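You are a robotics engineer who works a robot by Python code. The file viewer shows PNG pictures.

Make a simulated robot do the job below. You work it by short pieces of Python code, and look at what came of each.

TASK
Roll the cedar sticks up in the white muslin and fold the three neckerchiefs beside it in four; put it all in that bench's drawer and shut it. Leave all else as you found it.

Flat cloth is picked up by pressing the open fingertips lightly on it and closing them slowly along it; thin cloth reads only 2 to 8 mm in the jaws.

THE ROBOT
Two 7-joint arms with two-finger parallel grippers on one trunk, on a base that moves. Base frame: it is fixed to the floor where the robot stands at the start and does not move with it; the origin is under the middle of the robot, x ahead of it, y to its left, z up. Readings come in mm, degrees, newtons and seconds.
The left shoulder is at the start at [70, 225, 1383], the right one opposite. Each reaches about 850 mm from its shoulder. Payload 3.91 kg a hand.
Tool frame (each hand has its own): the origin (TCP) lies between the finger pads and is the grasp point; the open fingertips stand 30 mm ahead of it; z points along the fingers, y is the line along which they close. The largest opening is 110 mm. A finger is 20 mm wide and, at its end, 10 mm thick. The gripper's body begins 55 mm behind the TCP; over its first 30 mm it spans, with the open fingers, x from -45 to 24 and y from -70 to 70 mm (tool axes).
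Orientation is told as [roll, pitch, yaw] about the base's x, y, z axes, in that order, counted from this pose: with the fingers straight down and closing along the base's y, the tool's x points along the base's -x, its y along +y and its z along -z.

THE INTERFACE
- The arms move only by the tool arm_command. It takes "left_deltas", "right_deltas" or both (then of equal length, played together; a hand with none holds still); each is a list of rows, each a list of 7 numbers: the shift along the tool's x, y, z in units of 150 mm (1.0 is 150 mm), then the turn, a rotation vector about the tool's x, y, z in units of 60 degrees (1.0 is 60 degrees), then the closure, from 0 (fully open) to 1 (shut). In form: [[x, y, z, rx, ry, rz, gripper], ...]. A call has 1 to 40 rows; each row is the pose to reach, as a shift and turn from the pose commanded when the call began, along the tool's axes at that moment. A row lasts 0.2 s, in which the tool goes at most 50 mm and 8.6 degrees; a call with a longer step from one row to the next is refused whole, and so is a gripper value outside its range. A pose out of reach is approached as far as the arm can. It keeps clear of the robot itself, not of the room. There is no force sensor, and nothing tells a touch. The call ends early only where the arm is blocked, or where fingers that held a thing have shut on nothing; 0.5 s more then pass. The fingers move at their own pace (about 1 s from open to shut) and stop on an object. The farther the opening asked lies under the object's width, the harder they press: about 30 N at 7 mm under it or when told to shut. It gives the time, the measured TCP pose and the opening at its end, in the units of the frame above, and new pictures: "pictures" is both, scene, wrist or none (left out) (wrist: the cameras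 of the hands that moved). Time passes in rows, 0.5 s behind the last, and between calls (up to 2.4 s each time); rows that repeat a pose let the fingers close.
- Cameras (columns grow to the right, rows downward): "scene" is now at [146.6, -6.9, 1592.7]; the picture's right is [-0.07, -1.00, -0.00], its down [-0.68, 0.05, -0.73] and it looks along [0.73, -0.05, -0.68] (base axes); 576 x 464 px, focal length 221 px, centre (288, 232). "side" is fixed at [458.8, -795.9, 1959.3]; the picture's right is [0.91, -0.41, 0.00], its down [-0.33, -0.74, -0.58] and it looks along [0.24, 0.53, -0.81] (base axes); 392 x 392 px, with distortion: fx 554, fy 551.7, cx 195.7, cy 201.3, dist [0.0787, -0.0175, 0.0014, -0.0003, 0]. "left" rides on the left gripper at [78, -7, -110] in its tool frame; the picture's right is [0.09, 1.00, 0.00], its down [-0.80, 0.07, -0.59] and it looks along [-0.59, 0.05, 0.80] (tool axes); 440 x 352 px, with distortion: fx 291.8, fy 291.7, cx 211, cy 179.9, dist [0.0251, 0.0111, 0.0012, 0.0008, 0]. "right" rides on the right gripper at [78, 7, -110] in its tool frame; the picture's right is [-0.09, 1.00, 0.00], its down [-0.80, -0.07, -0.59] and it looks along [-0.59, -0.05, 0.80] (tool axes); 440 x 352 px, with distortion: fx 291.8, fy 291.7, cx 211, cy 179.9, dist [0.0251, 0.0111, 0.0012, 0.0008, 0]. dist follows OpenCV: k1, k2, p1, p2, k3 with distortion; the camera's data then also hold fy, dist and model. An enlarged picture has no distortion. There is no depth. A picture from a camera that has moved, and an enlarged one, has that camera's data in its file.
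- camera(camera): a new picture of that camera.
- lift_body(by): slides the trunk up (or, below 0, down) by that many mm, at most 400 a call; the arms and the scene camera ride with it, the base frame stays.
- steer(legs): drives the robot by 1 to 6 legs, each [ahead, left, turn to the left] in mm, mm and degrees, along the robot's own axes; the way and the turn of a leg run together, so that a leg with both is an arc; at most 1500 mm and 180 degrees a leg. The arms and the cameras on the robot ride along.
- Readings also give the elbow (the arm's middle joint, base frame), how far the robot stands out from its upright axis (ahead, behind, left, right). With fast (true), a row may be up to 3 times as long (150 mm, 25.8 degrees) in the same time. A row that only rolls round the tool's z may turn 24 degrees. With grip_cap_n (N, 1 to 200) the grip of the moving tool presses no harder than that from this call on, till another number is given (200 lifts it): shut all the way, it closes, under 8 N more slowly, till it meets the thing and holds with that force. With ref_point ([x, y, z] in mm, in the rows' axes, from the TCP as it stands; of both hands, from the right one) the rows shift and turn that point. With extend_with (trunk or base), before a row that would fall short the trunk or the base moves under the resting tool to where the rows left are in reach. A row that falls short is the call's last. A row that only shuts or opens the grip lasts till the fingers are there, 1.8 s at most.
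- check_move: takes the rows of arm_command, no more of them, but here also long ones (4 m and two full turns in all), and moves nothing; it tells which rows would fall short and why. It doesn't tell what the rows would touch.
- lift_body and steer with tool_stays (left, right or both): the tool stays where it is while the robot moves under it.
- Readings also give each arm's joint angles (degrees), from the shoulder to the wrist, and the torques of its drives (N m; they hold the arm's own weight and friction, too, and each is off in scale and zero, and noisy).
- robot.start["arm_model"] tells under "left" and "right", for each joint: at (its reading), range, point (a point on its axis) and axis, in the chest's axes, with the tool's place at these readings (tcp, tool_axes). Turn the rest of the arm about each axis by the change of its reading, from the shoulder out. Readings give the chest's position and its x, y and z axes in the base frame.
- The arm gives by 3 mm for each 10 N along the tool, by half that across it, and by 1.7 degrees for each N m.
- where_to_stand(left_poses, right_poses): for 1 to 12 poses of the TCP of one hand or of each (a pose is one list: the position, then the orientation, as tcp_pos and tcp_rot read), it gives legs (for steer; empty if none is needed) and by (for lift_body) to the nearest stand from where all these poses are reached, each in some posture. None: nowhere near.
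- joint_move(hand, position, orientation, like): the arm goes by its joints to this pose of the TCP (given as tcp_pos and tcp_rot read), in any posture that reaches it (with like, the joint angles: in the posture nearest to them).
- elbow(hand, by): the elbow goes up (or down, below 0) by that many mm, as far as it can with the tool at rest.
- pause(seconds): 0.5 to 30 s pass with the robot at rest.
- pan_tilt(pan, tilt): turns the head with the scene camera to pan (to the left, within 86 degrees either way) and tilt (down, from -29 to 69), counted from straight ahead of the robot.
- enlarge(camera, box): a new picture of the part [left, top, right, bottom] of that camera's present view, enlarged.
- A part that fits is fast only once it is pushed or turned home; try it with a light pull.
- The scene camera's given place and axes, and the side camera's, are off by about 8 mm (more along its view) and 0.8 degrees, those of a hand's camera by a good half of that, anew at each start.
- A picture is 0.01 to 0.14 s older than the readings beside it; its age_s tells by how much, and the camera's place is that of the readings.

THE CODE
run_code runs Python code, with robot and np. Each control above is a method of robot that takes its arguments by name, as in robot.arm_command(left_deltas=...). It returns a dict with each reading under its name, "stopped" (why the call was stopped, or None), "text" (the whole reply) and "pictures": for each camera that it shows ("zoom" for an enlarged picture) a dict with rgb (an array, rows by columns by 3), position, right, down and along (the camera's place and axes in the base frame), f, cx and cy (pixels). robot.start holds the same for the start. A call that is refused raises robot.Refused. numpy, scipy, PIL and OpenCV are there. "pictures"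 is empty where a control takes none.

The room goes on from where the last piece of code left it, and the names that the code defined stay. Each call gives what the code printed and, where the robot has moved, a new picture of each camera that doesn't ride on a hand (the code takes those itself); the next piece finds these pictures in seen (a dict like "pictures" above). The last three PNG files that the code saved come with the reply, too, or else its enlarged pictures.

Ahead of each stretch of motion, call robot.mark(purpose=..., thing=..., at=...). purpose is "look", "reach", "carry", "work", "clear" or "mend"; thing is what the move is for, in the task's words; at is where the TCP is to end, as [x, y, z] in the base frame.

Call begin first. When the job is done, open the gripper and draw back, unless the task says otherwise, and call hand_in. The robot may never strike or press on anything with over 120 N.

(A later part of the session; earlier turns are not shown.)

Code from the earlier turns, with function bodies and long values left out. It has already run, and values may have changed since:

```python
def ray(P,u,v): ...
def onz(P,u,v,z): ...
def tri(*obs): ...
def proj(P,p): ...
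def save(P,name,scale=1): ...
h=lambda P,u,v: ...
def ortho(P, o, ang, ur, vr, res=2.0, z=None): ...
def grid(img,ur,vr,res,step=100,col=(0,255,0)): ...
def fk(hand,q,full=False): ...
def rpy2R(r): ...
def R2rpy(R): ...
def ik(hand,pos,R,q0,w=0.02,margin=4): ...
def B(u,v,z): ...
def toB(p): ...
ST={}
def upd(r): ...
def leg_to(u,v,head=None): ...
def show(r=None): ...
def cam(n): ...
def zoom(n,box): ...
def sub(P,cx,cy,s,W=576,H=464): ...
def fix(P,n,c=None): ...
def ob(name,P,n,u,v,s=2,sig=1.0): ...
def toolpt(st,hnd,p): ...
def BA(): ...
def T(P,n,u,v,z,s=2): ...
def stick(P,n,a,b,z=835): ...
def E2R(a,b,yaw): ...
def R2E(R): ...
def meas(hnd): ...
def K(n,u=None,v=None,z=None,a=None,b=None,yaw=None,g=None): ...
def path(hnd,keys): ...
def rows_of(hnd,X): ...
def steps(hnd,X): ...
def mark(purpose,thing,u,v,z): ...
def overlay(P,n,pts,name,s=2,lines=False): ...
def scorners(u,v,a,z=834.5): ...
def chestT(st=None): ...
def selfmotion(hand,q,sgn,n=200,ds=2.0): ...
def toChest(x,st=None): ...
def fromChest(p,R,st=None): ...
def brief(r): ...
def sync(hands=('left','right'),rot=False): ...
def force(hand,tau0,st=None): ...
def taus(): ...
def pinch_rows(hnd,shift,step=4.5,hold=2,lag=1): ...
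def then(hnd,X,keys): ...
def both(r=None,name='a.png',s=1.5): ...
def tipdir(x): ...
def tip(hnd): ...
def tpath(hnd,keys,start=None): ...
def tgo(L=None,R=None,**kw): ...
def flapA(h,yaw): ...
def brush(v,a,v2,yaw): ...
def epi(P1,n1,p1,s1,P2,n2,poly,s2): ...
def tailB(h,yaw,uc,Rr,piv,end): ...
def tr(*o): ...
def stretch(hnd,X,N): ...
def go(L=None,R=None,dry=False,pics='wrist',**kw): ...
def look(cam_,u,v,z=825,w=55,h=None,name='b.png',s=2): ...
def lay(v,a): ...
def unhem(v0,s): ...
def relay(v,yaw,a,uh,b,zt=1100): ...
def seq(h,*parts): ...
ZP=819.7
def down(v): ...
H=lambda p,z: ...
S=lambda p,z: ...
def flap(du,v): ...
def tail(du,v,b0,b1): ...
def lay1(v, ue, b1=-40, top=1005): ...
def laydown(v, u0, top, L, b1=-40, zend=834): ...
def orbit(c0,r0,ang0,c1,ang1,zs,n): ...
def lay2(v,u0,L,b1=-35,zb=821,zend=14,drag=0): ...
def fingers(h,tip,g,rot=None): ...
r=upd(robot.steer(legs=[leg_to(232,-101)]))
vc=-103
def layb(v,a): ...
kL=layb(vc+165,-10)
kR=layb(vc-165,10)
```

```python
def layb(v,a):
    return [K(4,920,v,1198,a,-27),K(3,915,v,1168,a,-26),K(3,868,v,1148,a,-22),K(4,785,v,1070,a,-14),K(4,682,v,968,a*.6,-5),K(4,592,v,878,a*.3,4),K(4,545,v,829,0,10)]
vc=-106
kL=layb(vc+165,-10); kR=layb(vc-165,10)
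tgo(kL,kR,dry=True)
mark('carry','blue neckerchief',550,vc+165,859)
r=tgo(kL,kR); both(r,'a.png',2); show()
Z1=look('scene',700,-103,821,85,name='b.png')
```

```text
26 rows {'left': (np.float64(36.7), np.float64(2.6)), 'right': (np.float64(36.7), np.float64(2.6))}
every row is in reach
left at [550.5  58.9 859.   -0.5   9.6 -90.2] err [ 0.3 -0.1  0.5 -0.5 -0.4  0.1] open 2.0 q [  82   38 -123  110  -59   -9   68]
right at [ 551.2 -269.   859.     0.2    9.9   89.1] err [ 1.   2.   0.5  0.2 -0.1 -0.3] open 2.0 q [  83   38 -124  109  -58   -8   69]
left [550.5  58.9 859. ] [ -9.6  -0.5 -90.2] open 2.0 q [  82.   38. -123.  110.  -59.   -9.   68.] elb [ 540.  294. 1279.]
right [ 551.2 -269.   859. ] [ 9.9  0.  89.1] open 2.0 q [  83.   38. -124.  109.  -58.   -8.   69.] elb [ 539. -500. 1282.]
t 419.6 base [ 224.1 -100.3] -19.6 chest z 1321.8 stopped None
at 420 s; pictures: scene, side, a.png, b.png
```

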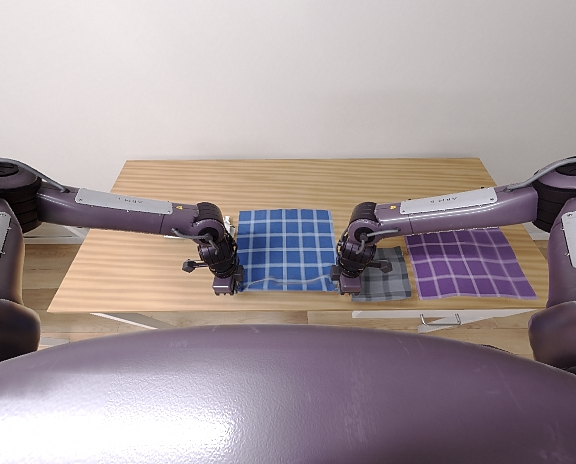

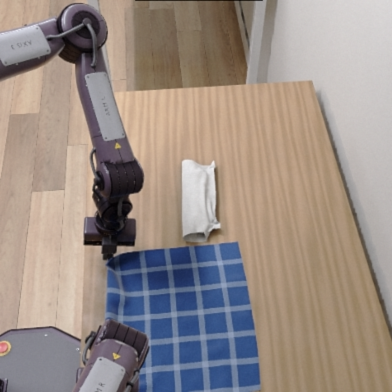

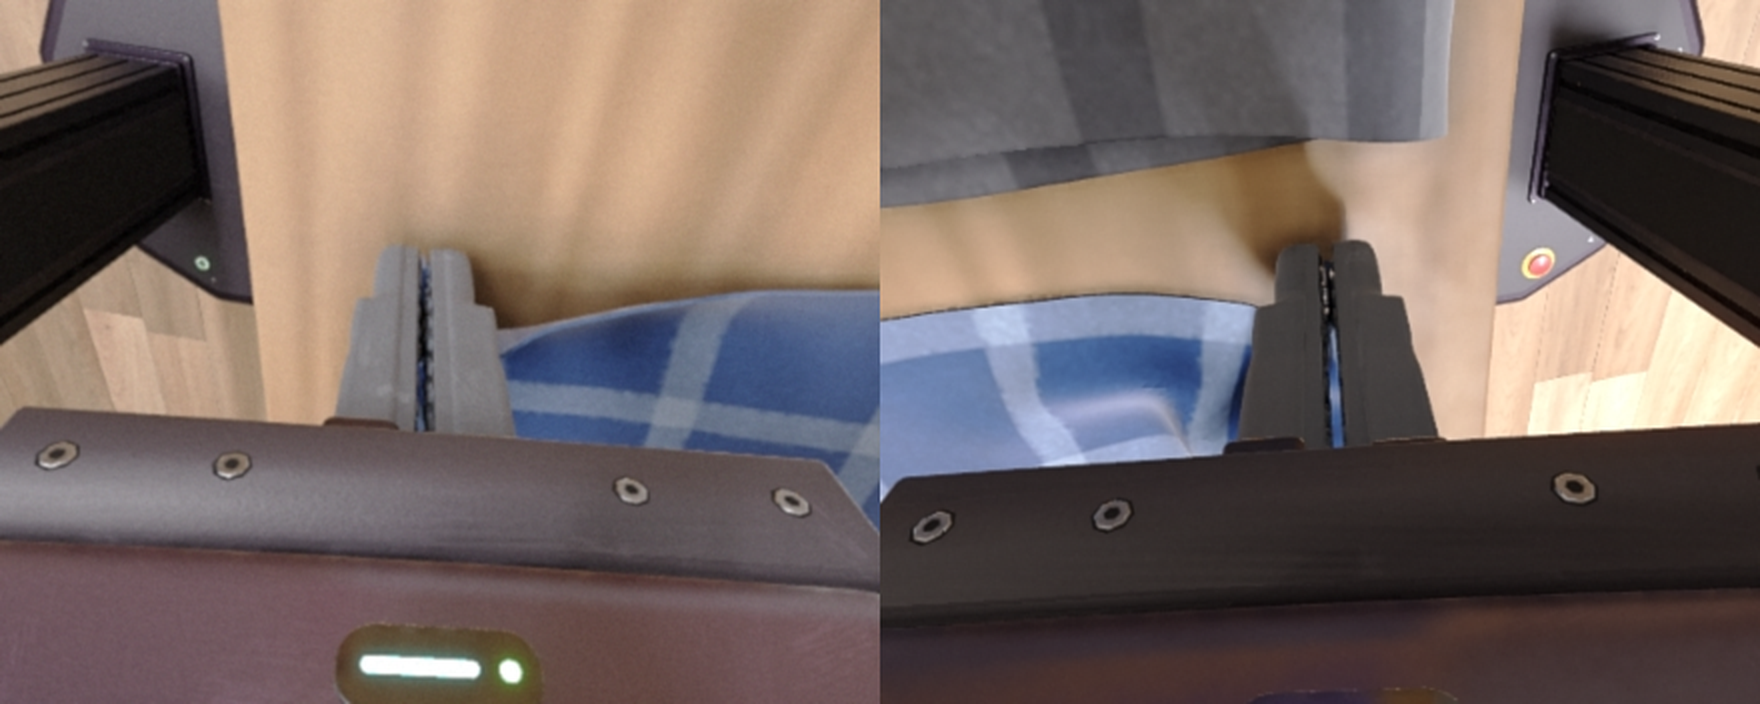

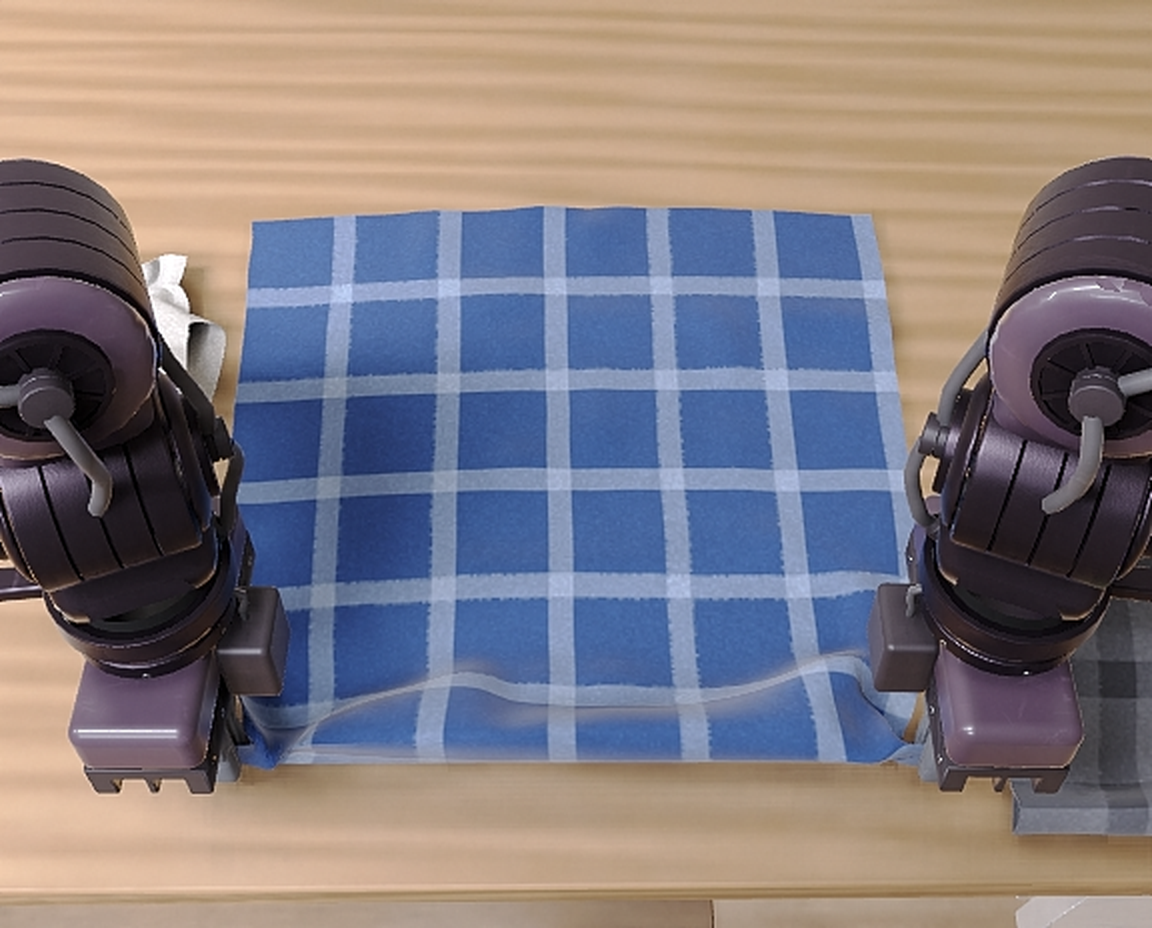

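```python
print([T(Z1,'scene',*p,821) for p in [(253,221),(871,214),(243,503),(905,487),(560,490)]])
kL=[K(4,516,None,828,0,6)]; kR=[K(4,516,None,828,0,6)]
tgo(kL,kR,dry=True)
mark('carry','blue neckerchief',519,vc+165,858)
r=tgo(kL,kR); both(r,'a.png',2); show()
Z1=look('scene',680,-103,821,85,name='b.png')
```

```text
[array([856.6,  83.9, 821. ]), array([ 862.4, -268.6,  821. ]), array([679.2,  68.1, 821. ]), array([ 689.3, -269.6,  821. ]), array([687. , -93.2, 821. ])]
4 rows {'left': (np.float64(10.7), np.float64(1.4)), 'right': (np.float64(10.7), np.float64(1.4))}
every row is in reach
left at [520.1  58.9 858.5  -0.6   6.  -90.2] err [ 0.9 -0.1  0.7 -0.6  0.   0.1] open 2.0 q [  81   41 -124  117  -57  -18   71]
right at [ 520.6 -268.7  857.5    0.2    6.3   89.1] err [ 1.4  2.3 -0.3  0.2  0.3 -0.3] open 2.0 q [  82   40 -126  116  -57  -17   72]
left [520.1  58.9 858.5] [ -6.   -0.6 -90.2] open 2.0 q [  81.   41. -124.  117.  -57.  -18.   71.] elb [ 530.  306. 1274.]
right [ 520.6 -268.7  857.5] [ 6.3 -0.1 89.1] open 2.0 q [  82.   40. -126.  116.  -57.  -17.   72.] elb [ 530. -510. 1277.]
t 420.9 base [ 224.1 -100.3] -19.6 chest z 1321.8 stopped None
at 421 s; pictures: scene, side, a.png, b.png
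```

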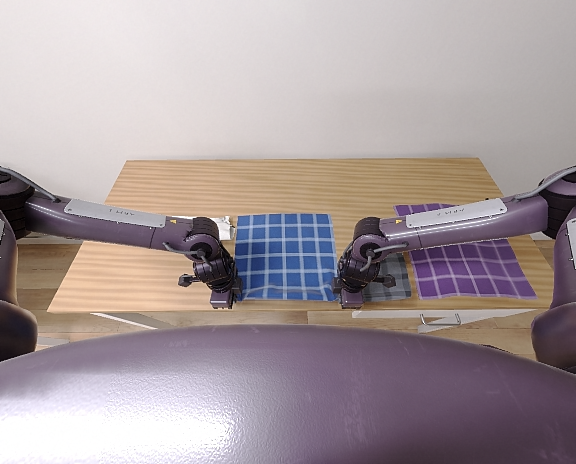

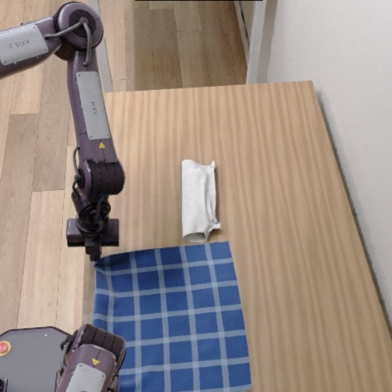

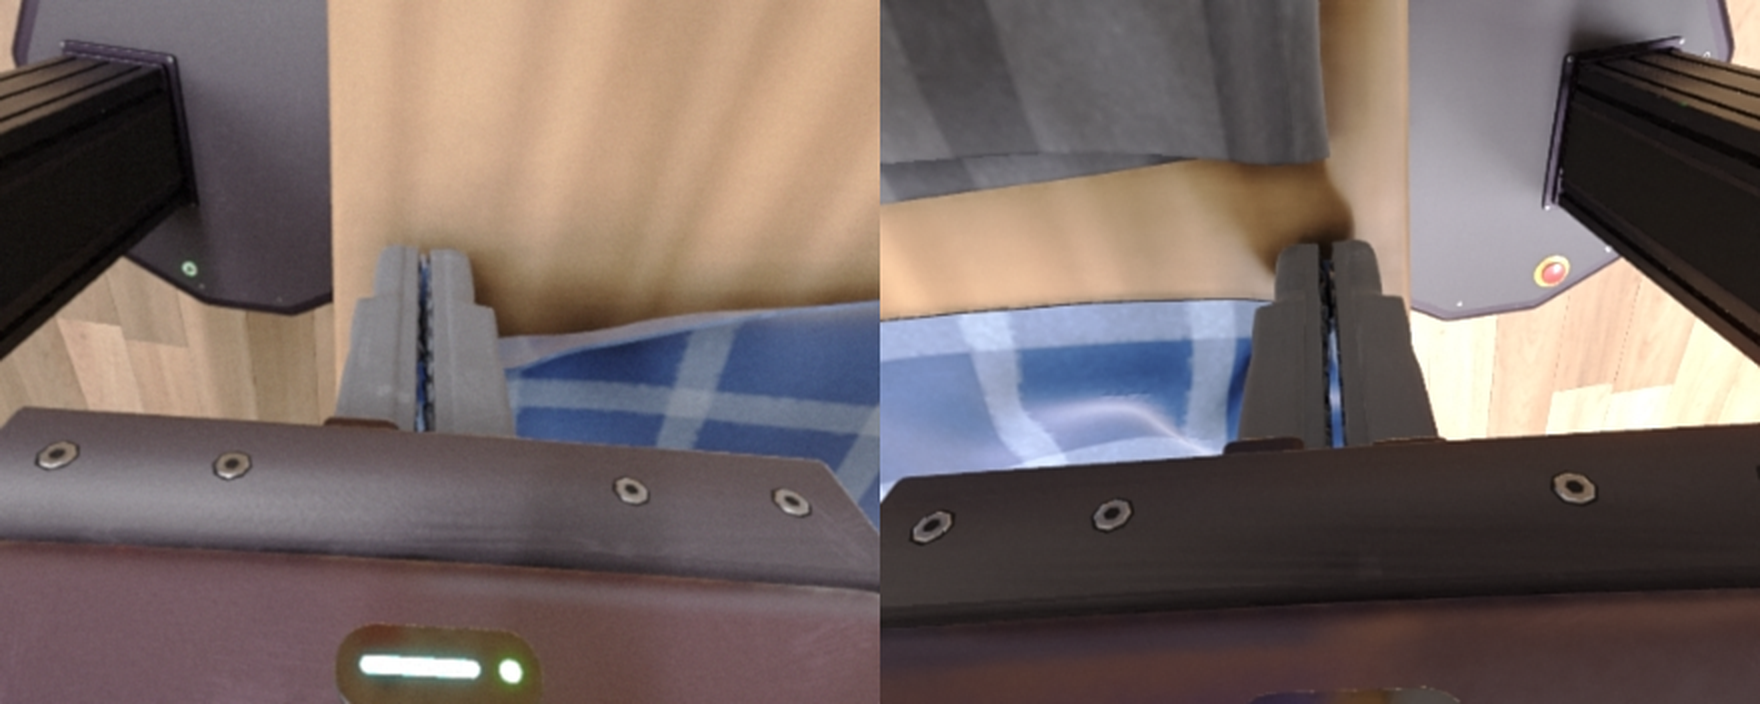

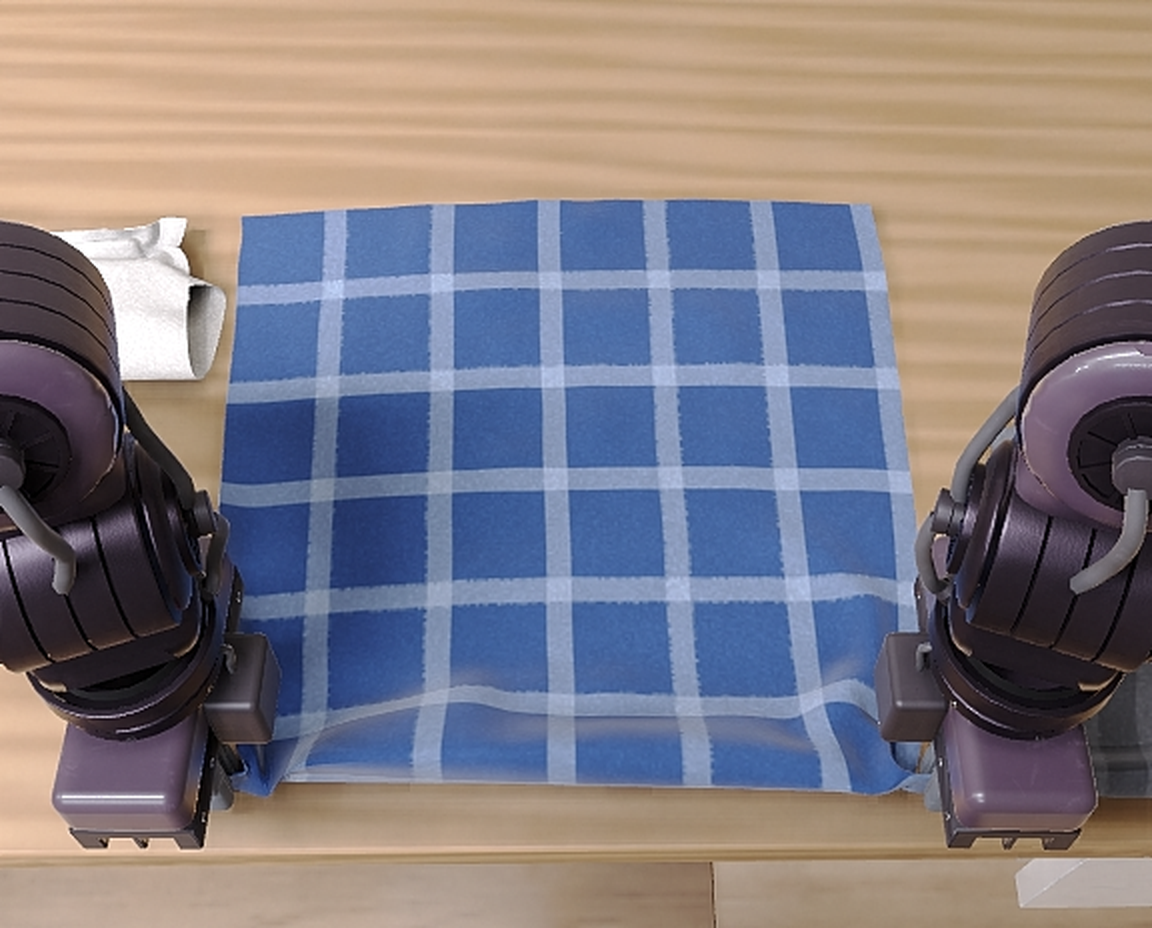

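```python
mL=T(Z1,'scene',221,504,821); mR=T(Z1,'scene',912,492,821); print(mL,mR,[T(Z1,'scene',*p,821) for p in [(243,216),(872,205)]])
kL=[K(2,g=16),K(3,514,None,858,0,2),K(5,mL[0]-25,mL[1]-9,858,0,0,-90,50),K(3,mL[0],mL[1]-9,832,g=52)]
kR=[K(2,g=16),K(3,514,None,858,0,2),K(5,mR[0]-25,mR[1]+9,858,0,0,90,50),K(3,mR[0],mR[1]+9,832,g=52)]
mark('reach','blue neckerchief',mL[0],mL[1]-9,862)
r=tgo(kL,kR); both(r,'a.png',2); show()
PL=r['pictures']['left']; PR=r['pictures']['right']
Z1=look('scene',680,-103,821,85,name='b.png')
```

```text
[657.8  76.5 821. ] [ 665.5 -270.8  821. ] [array([834.1,  86.8, 821. ]), array([ 842.6, -267.6,  821. ])]
left at [658.1  68.1 860.9  -0.   -0.2 -90.1] err [ 0.3  0.6 -1.1 -0.  -0.2 -0.1] open 52.5 q [  84   36 -121   97  -56   -9   60]
right at [ 666.1 -260.5  861.5   -0.     0.    89.9] err [ 0.5  1.3 -0.5 -0.   0.  -0.1] open 50.2 q [  85   32 -122   95  -56   -7   62]
left [658.1  68.1 860.9] [  0.2   0.  -90.1] open 52.5 q [  84.   36. -121.   97.  -56.   -9.   60.] elb [ 550.  282. 1287.]
right [ 666.1 -260.5  861.5] [ 0.   0.  89.9] open 50.2 q [  85.   32. -122.   95.  -56.   -7.   62.] elb [ 557. -472. 1289.]
t 424.9 base [ 224.1 -100.3] -19.6 chest z 1323.0 stopped None
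at 425 s; pictures: scene, side, a.png, b.png
```

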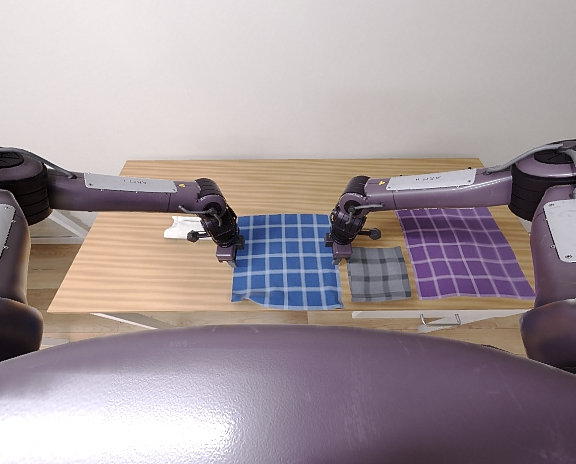

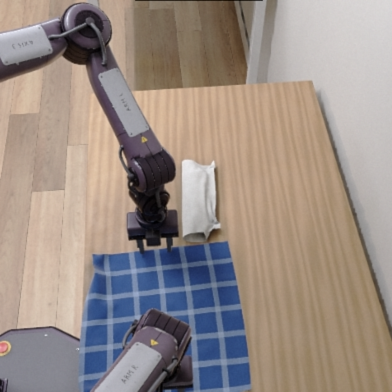

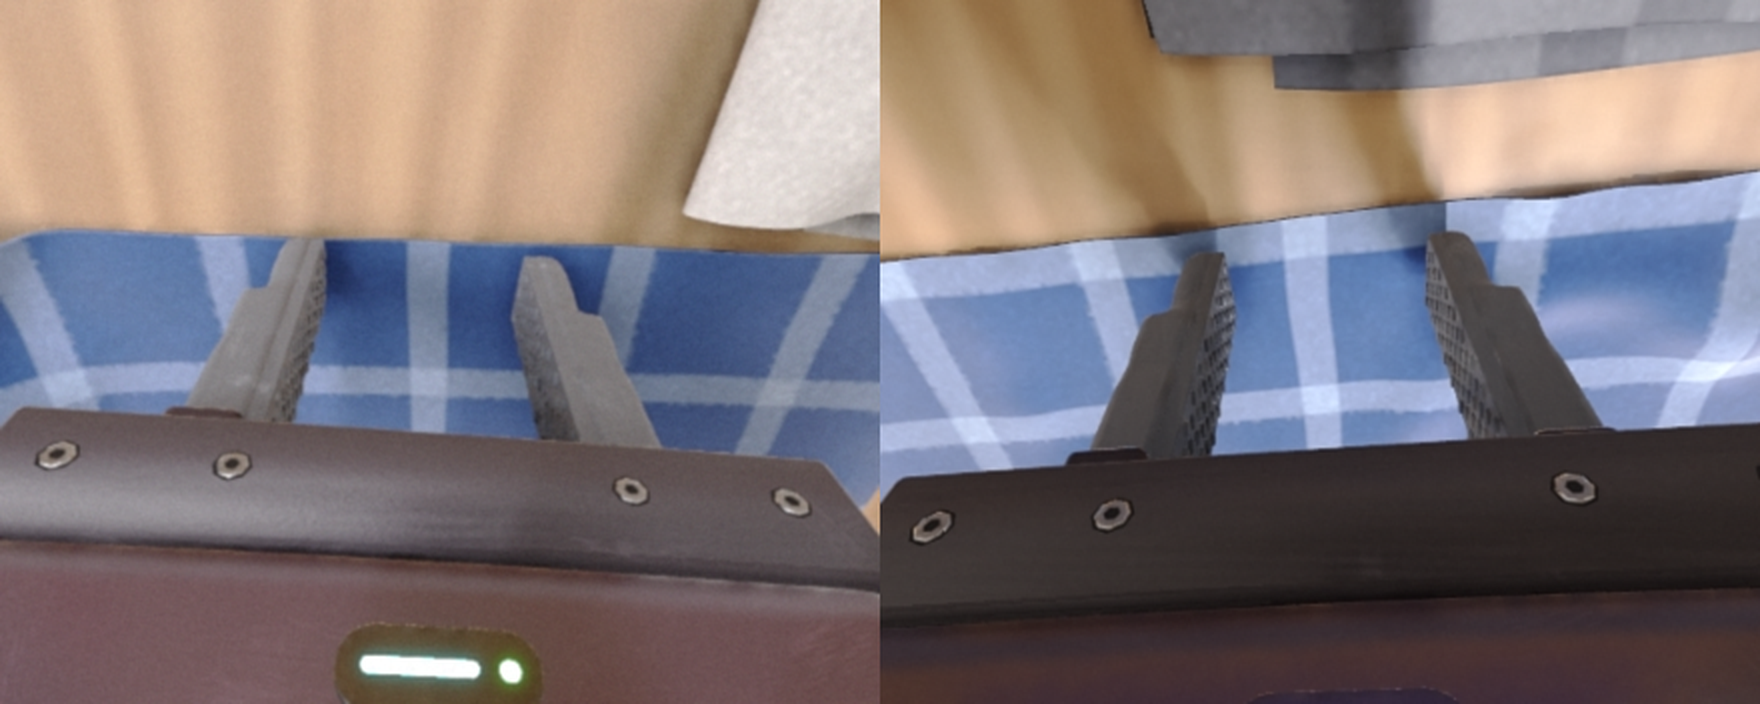

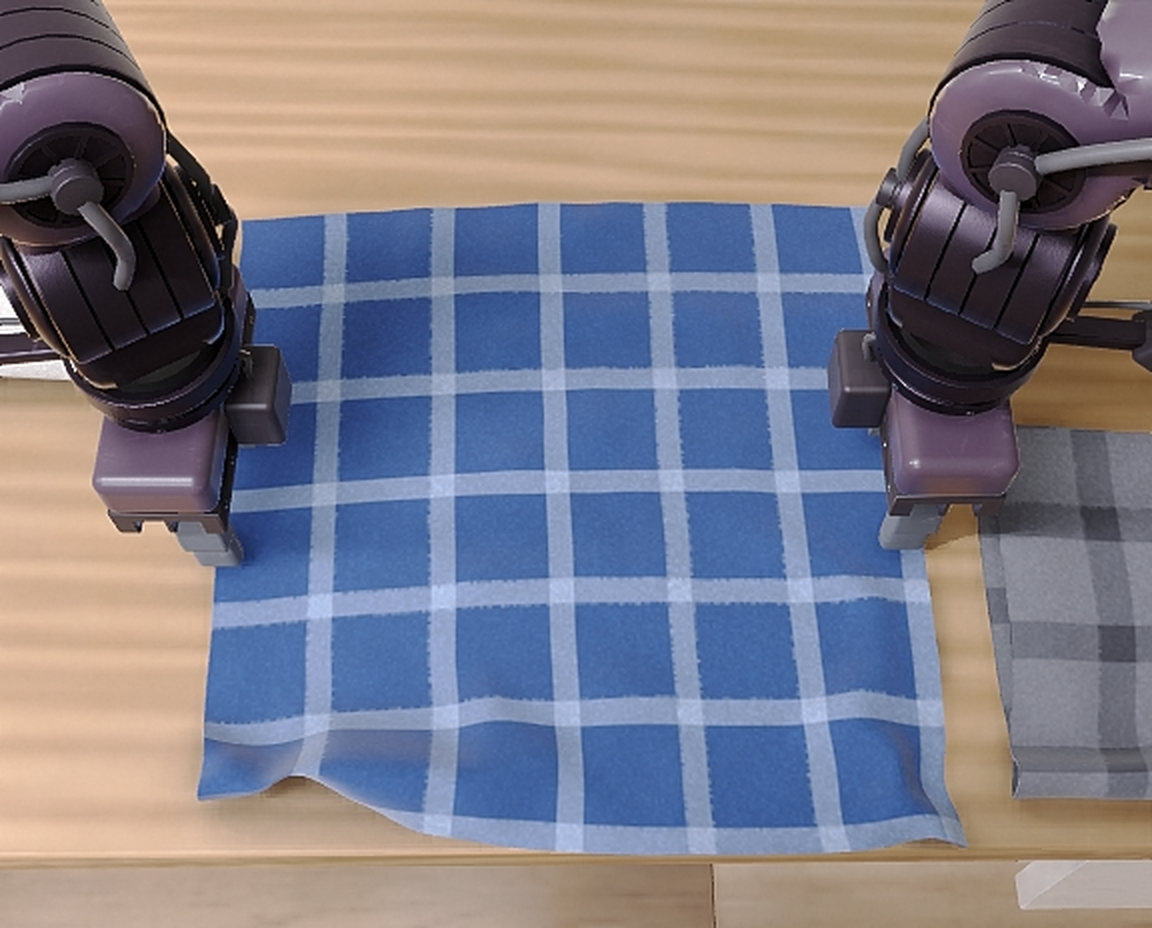

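```python
mL=T(PL,'left',409,240,821.5); mR=T(PR,'right',446,217,821.5); print(mL,mR)
pl=(mL[0],mL[1]-9); pr=(mR[0],mR[1]+9)
mark('reach','blue neckerchief',*pl,850)
r=go(seq('left',('t',[K(2,*pl,ZP),K(1)]),('p',(0,0),4.0)),seq('right',('t',[K(2,*pr,ZP),K(1)]),('p',(0,0),4.0)),pics='none')
print(ST['left_opening'],ST['right_opening'])
Z0=look('scene',680,-103,821,85,name='c.png')
if min(ST['left_opening'],ST['right_opening'])>0.9:
    hs=np.linalg.norm(np.array(pl)-pr)/2+1.5; vc=-108
    mark('work','blue neckerchief',835,vc+hs,1035)
    r=tgo([K(2,None,None,845),K(4,705,pl[1]-2,950),K(5,835,vc+hs,1010)],[K(2,None,None,845),K(4,708,pr[1]-4,950),K(5,835,vc-hs,1010)])
both(None,'a.png',2)
Z1=look('scene',820,-108,920,100,name='b.png')
```

```text
[654.5  74.6 821.5] [ 665.7 -273.3  821.5]
STOPPED stopped in row 15 (left hand): the held thing left the tool; the commanded pose is now the measured one
left at [655.5  66.  851.9   0.1   0.  -90. ] err [0.  0.  0.  0.1 0.  0. ] open 3.6 q [  83   35 -121   96  -55  -10   60]
right at [ 666.7 -262.2  851.9   -0.3   -0.2   90. ] err [ 0.   0.   0.  -0.2 -0.1  0. ] open 3.6 q [  84   31 -122   93  -55   -8   61]
[]
3.6 3.6
left at [ 834.7   59.8 1039.3   -0.    -0.2  -90.1] err [-0.3  1.2 -0.7 -0.1 -0.2 -0.1] open 2.3 q [ 100   20 -115   63  -74   18   44]
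right at [ 835.9 -274.5 1039.7   -0.2   -0.3   90.1] err [ 1.  -0.1 -0.3  0.1 -0.1  0.1] open 2.3 q [ 101   20 -116   63  -74   19   43]
at 435 s; pictures: scene, side, c.png, a.png, b.png
```

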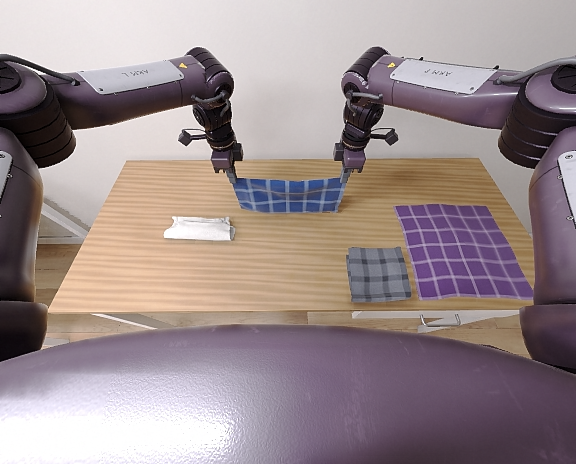

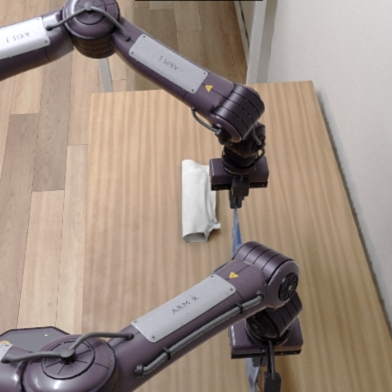

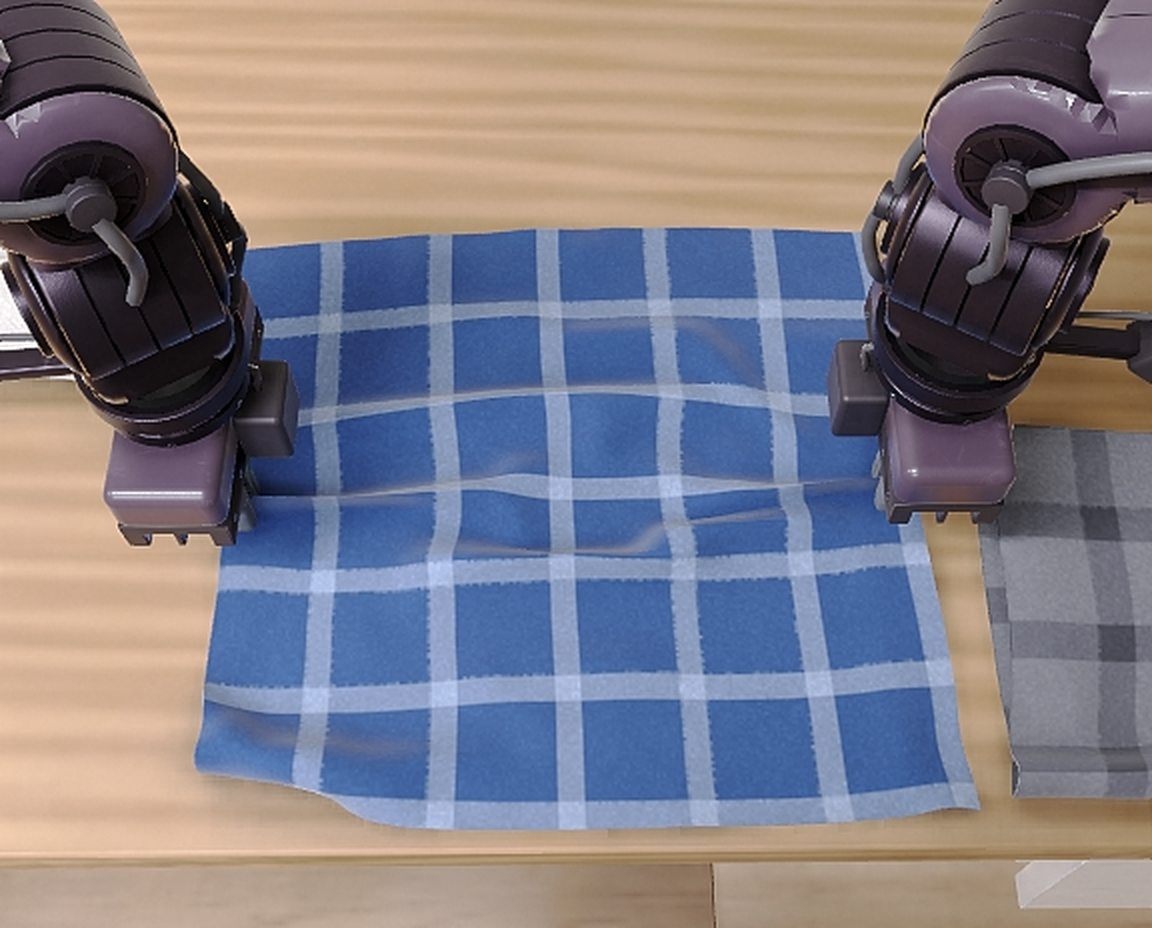

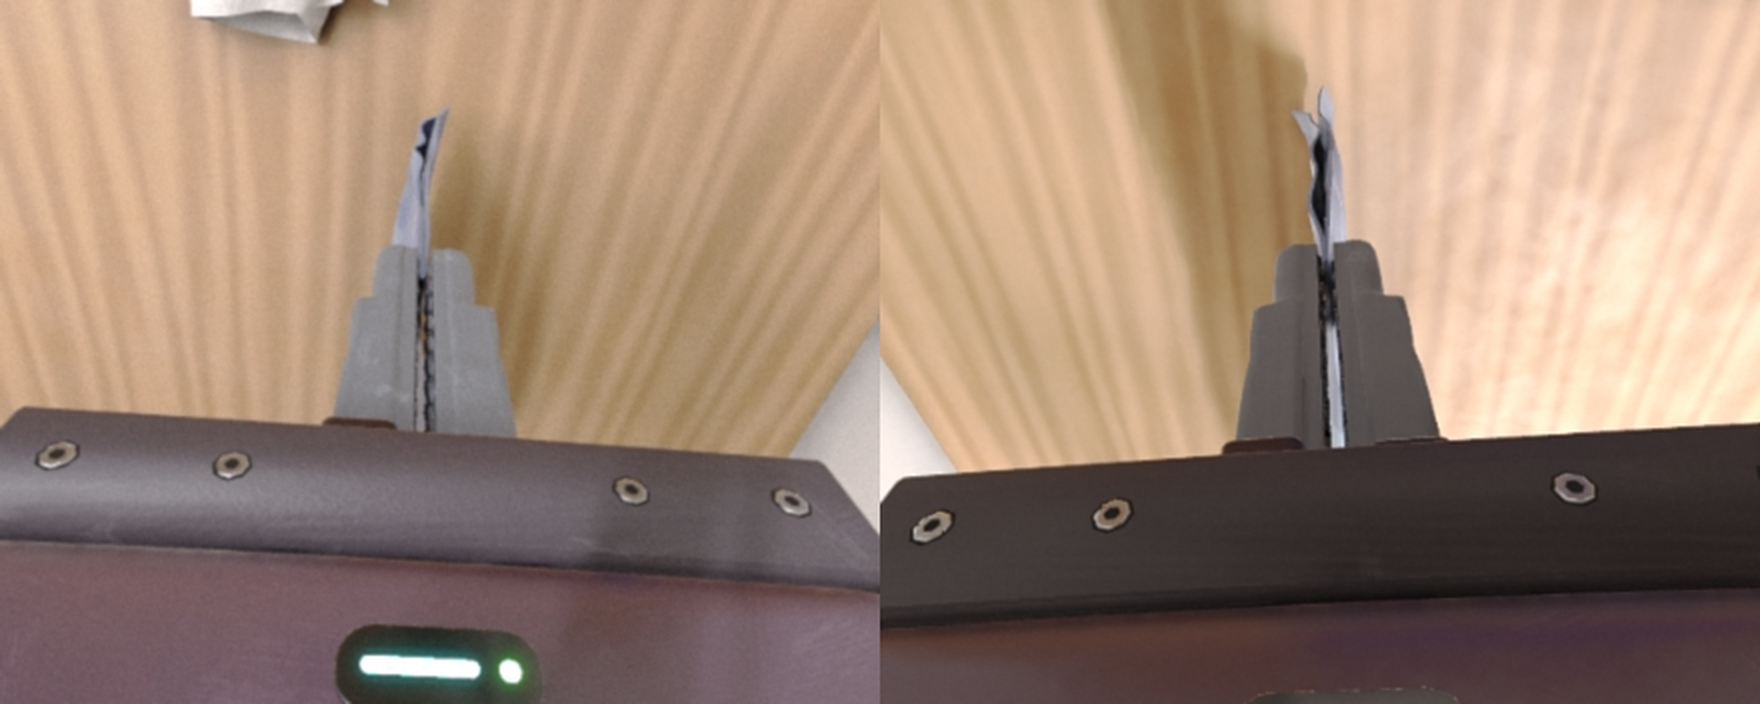

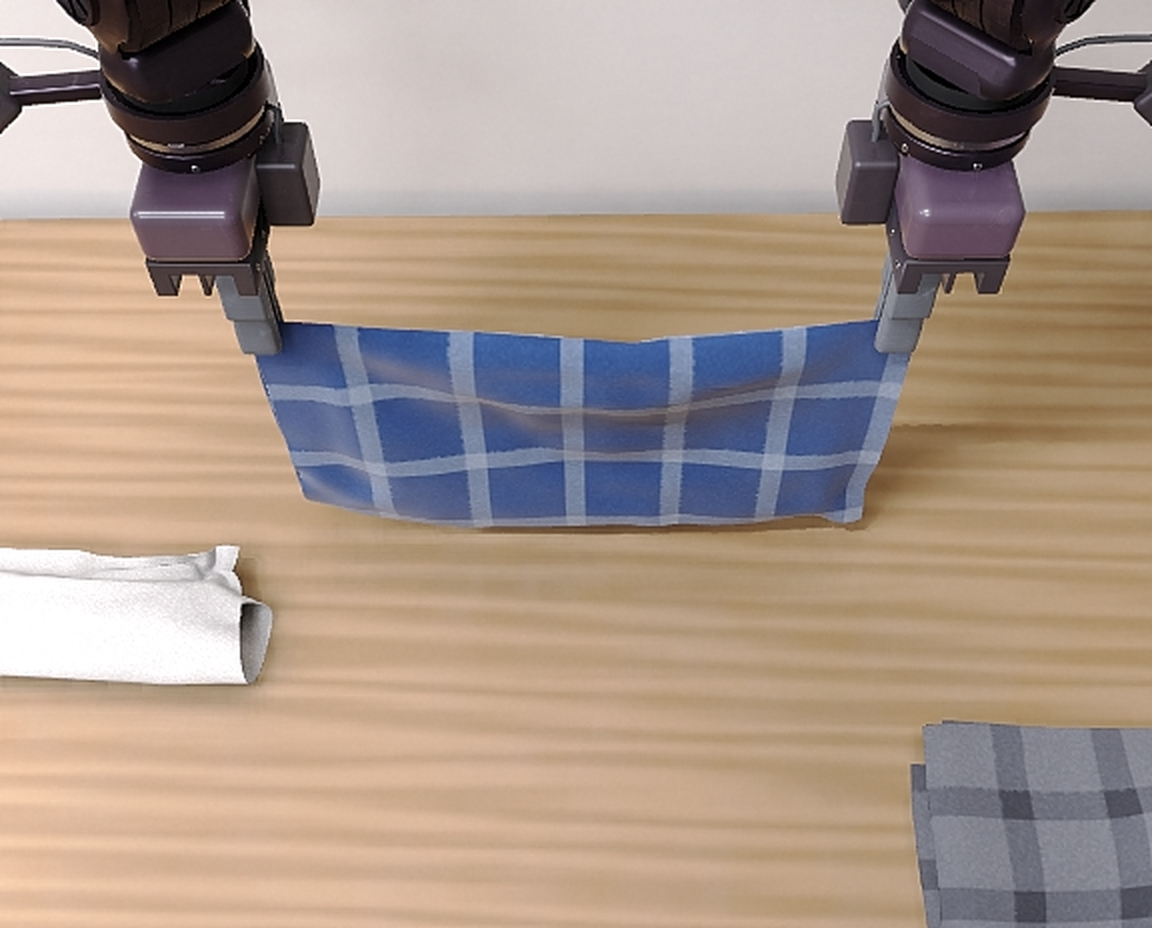

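```python
Z2=look('scene',835,30,860,30,name='b.png')
save(zoom('left',[160,30,270,118]),'a.png',2.5)
Z3=look('side',835,30,900,45,name='c.png')
```

```text
at 435 s; pictures: b.png, a.png, c.png
```

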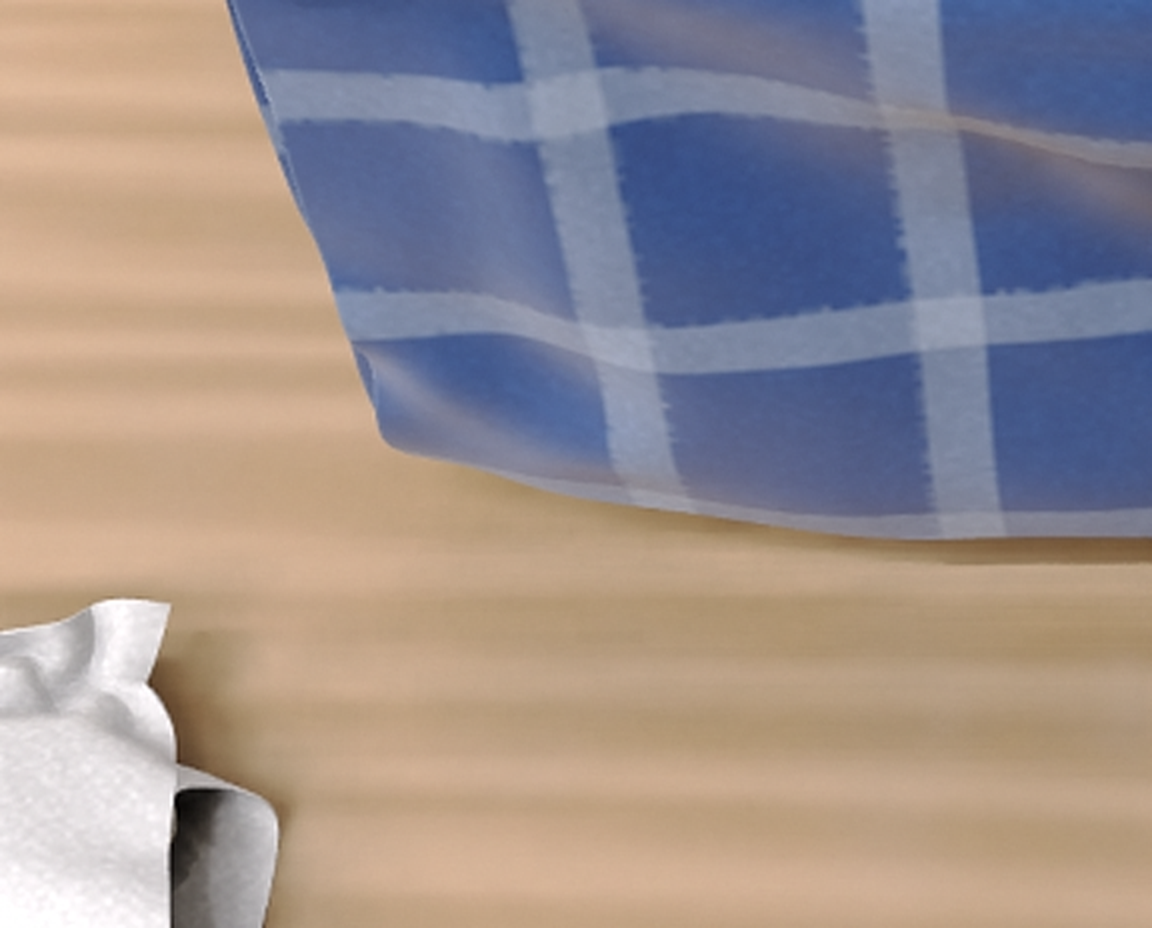

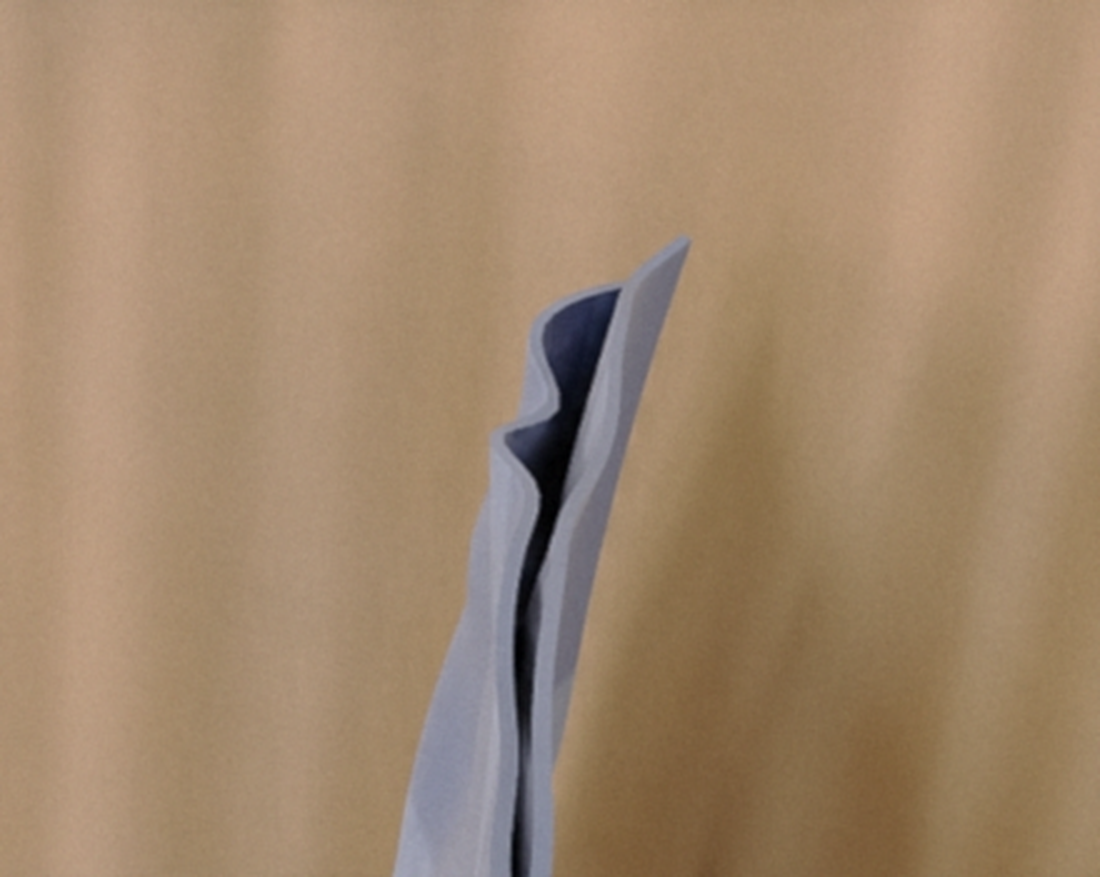

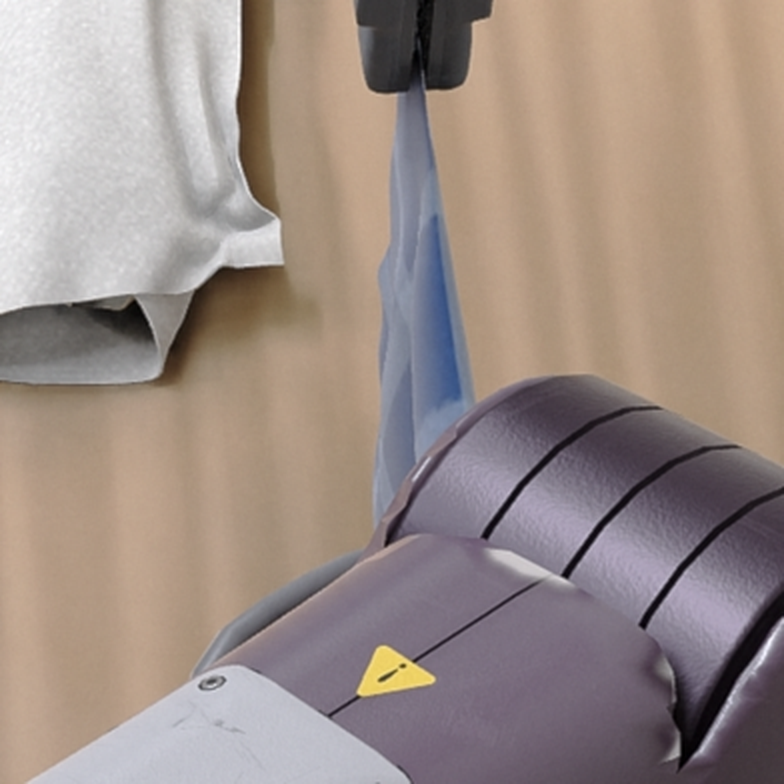

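```python
kL=laydown(vc+hs+1,835,1010,158); kR=laydown(vc-hs-1,835,1010,158)
for k in (kL,kR):
    k[-1][1][0]-=8; k[-2][1][0]-=6; k[-3][1][0]-=4
ue=kL[-1][1][0]; print(ue)
relL=[K(2,ue-2,None,837,g=16),K(3,ue-22,None,862,0,-34),K(6,ue+80,vc+105,895,0,-12,-130,40),K(8,ue+145,vc+3,850,0,0,-180,54)]
relR=[K(2,ue-2,None,837,g=16),K(3,ue-22,None,862,0,-34),K(6,ue-18,vc-115,885,0,-12,50,40),K(8,ue-4,vc,850,0,0,0,54)]
go(seq('left',('t',kL),('t',relL)),seq('right',('t',kR),('t',relR)),dry=True)
mark('work','blue neckerchief',ue-19,vc+hs,857)
r=tgo(kL,kR)
both(r,'a.png',2); show()
Z1=look('scene',720,vc,821,85,name='b.png')
```

```text
635
stretched to 40
40 rows {'left': (np.float64(25.8), np.float64(8.2)), 'right': (np.float64(25.8), np.float64(8.2))}
every row is in reach
left at [615.5  59.7 855.8  -0.1 -40.1 -89.9] err [-0.2  0.1 -1.2 -0.1 -0.1  0.1] open 2.3 q [  77   42 -143  117    8  -64   29]
right at [ 615.8 -275.5  856.6   -0.   -39.9   90. ] err [ 0.1  0.  -0.4 -0.   0.1  0. ] open 2.3 q [  74   46 -140  118   12  -62   22]
left [615.5  59.7 855.8] [ 40.1  -0.2 -89.9] open 2.3 q [  77.   42. -143.  117.    8.  -64.   29.] elb [ 520.  312. 1257.]
right [ 615.8 -275.5  856.6] [-39.9   0.   90. ] open 2.3 q [  74.   46. -140.  118.   12.  -62.   22.] elb [ 500. -536. 1251.]
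t 439.3 base [ 224.1 -100.3] -19.6 chest z 1323.6 stopped None
at 439 s; pictures: scene, side, a.png, b.png
```

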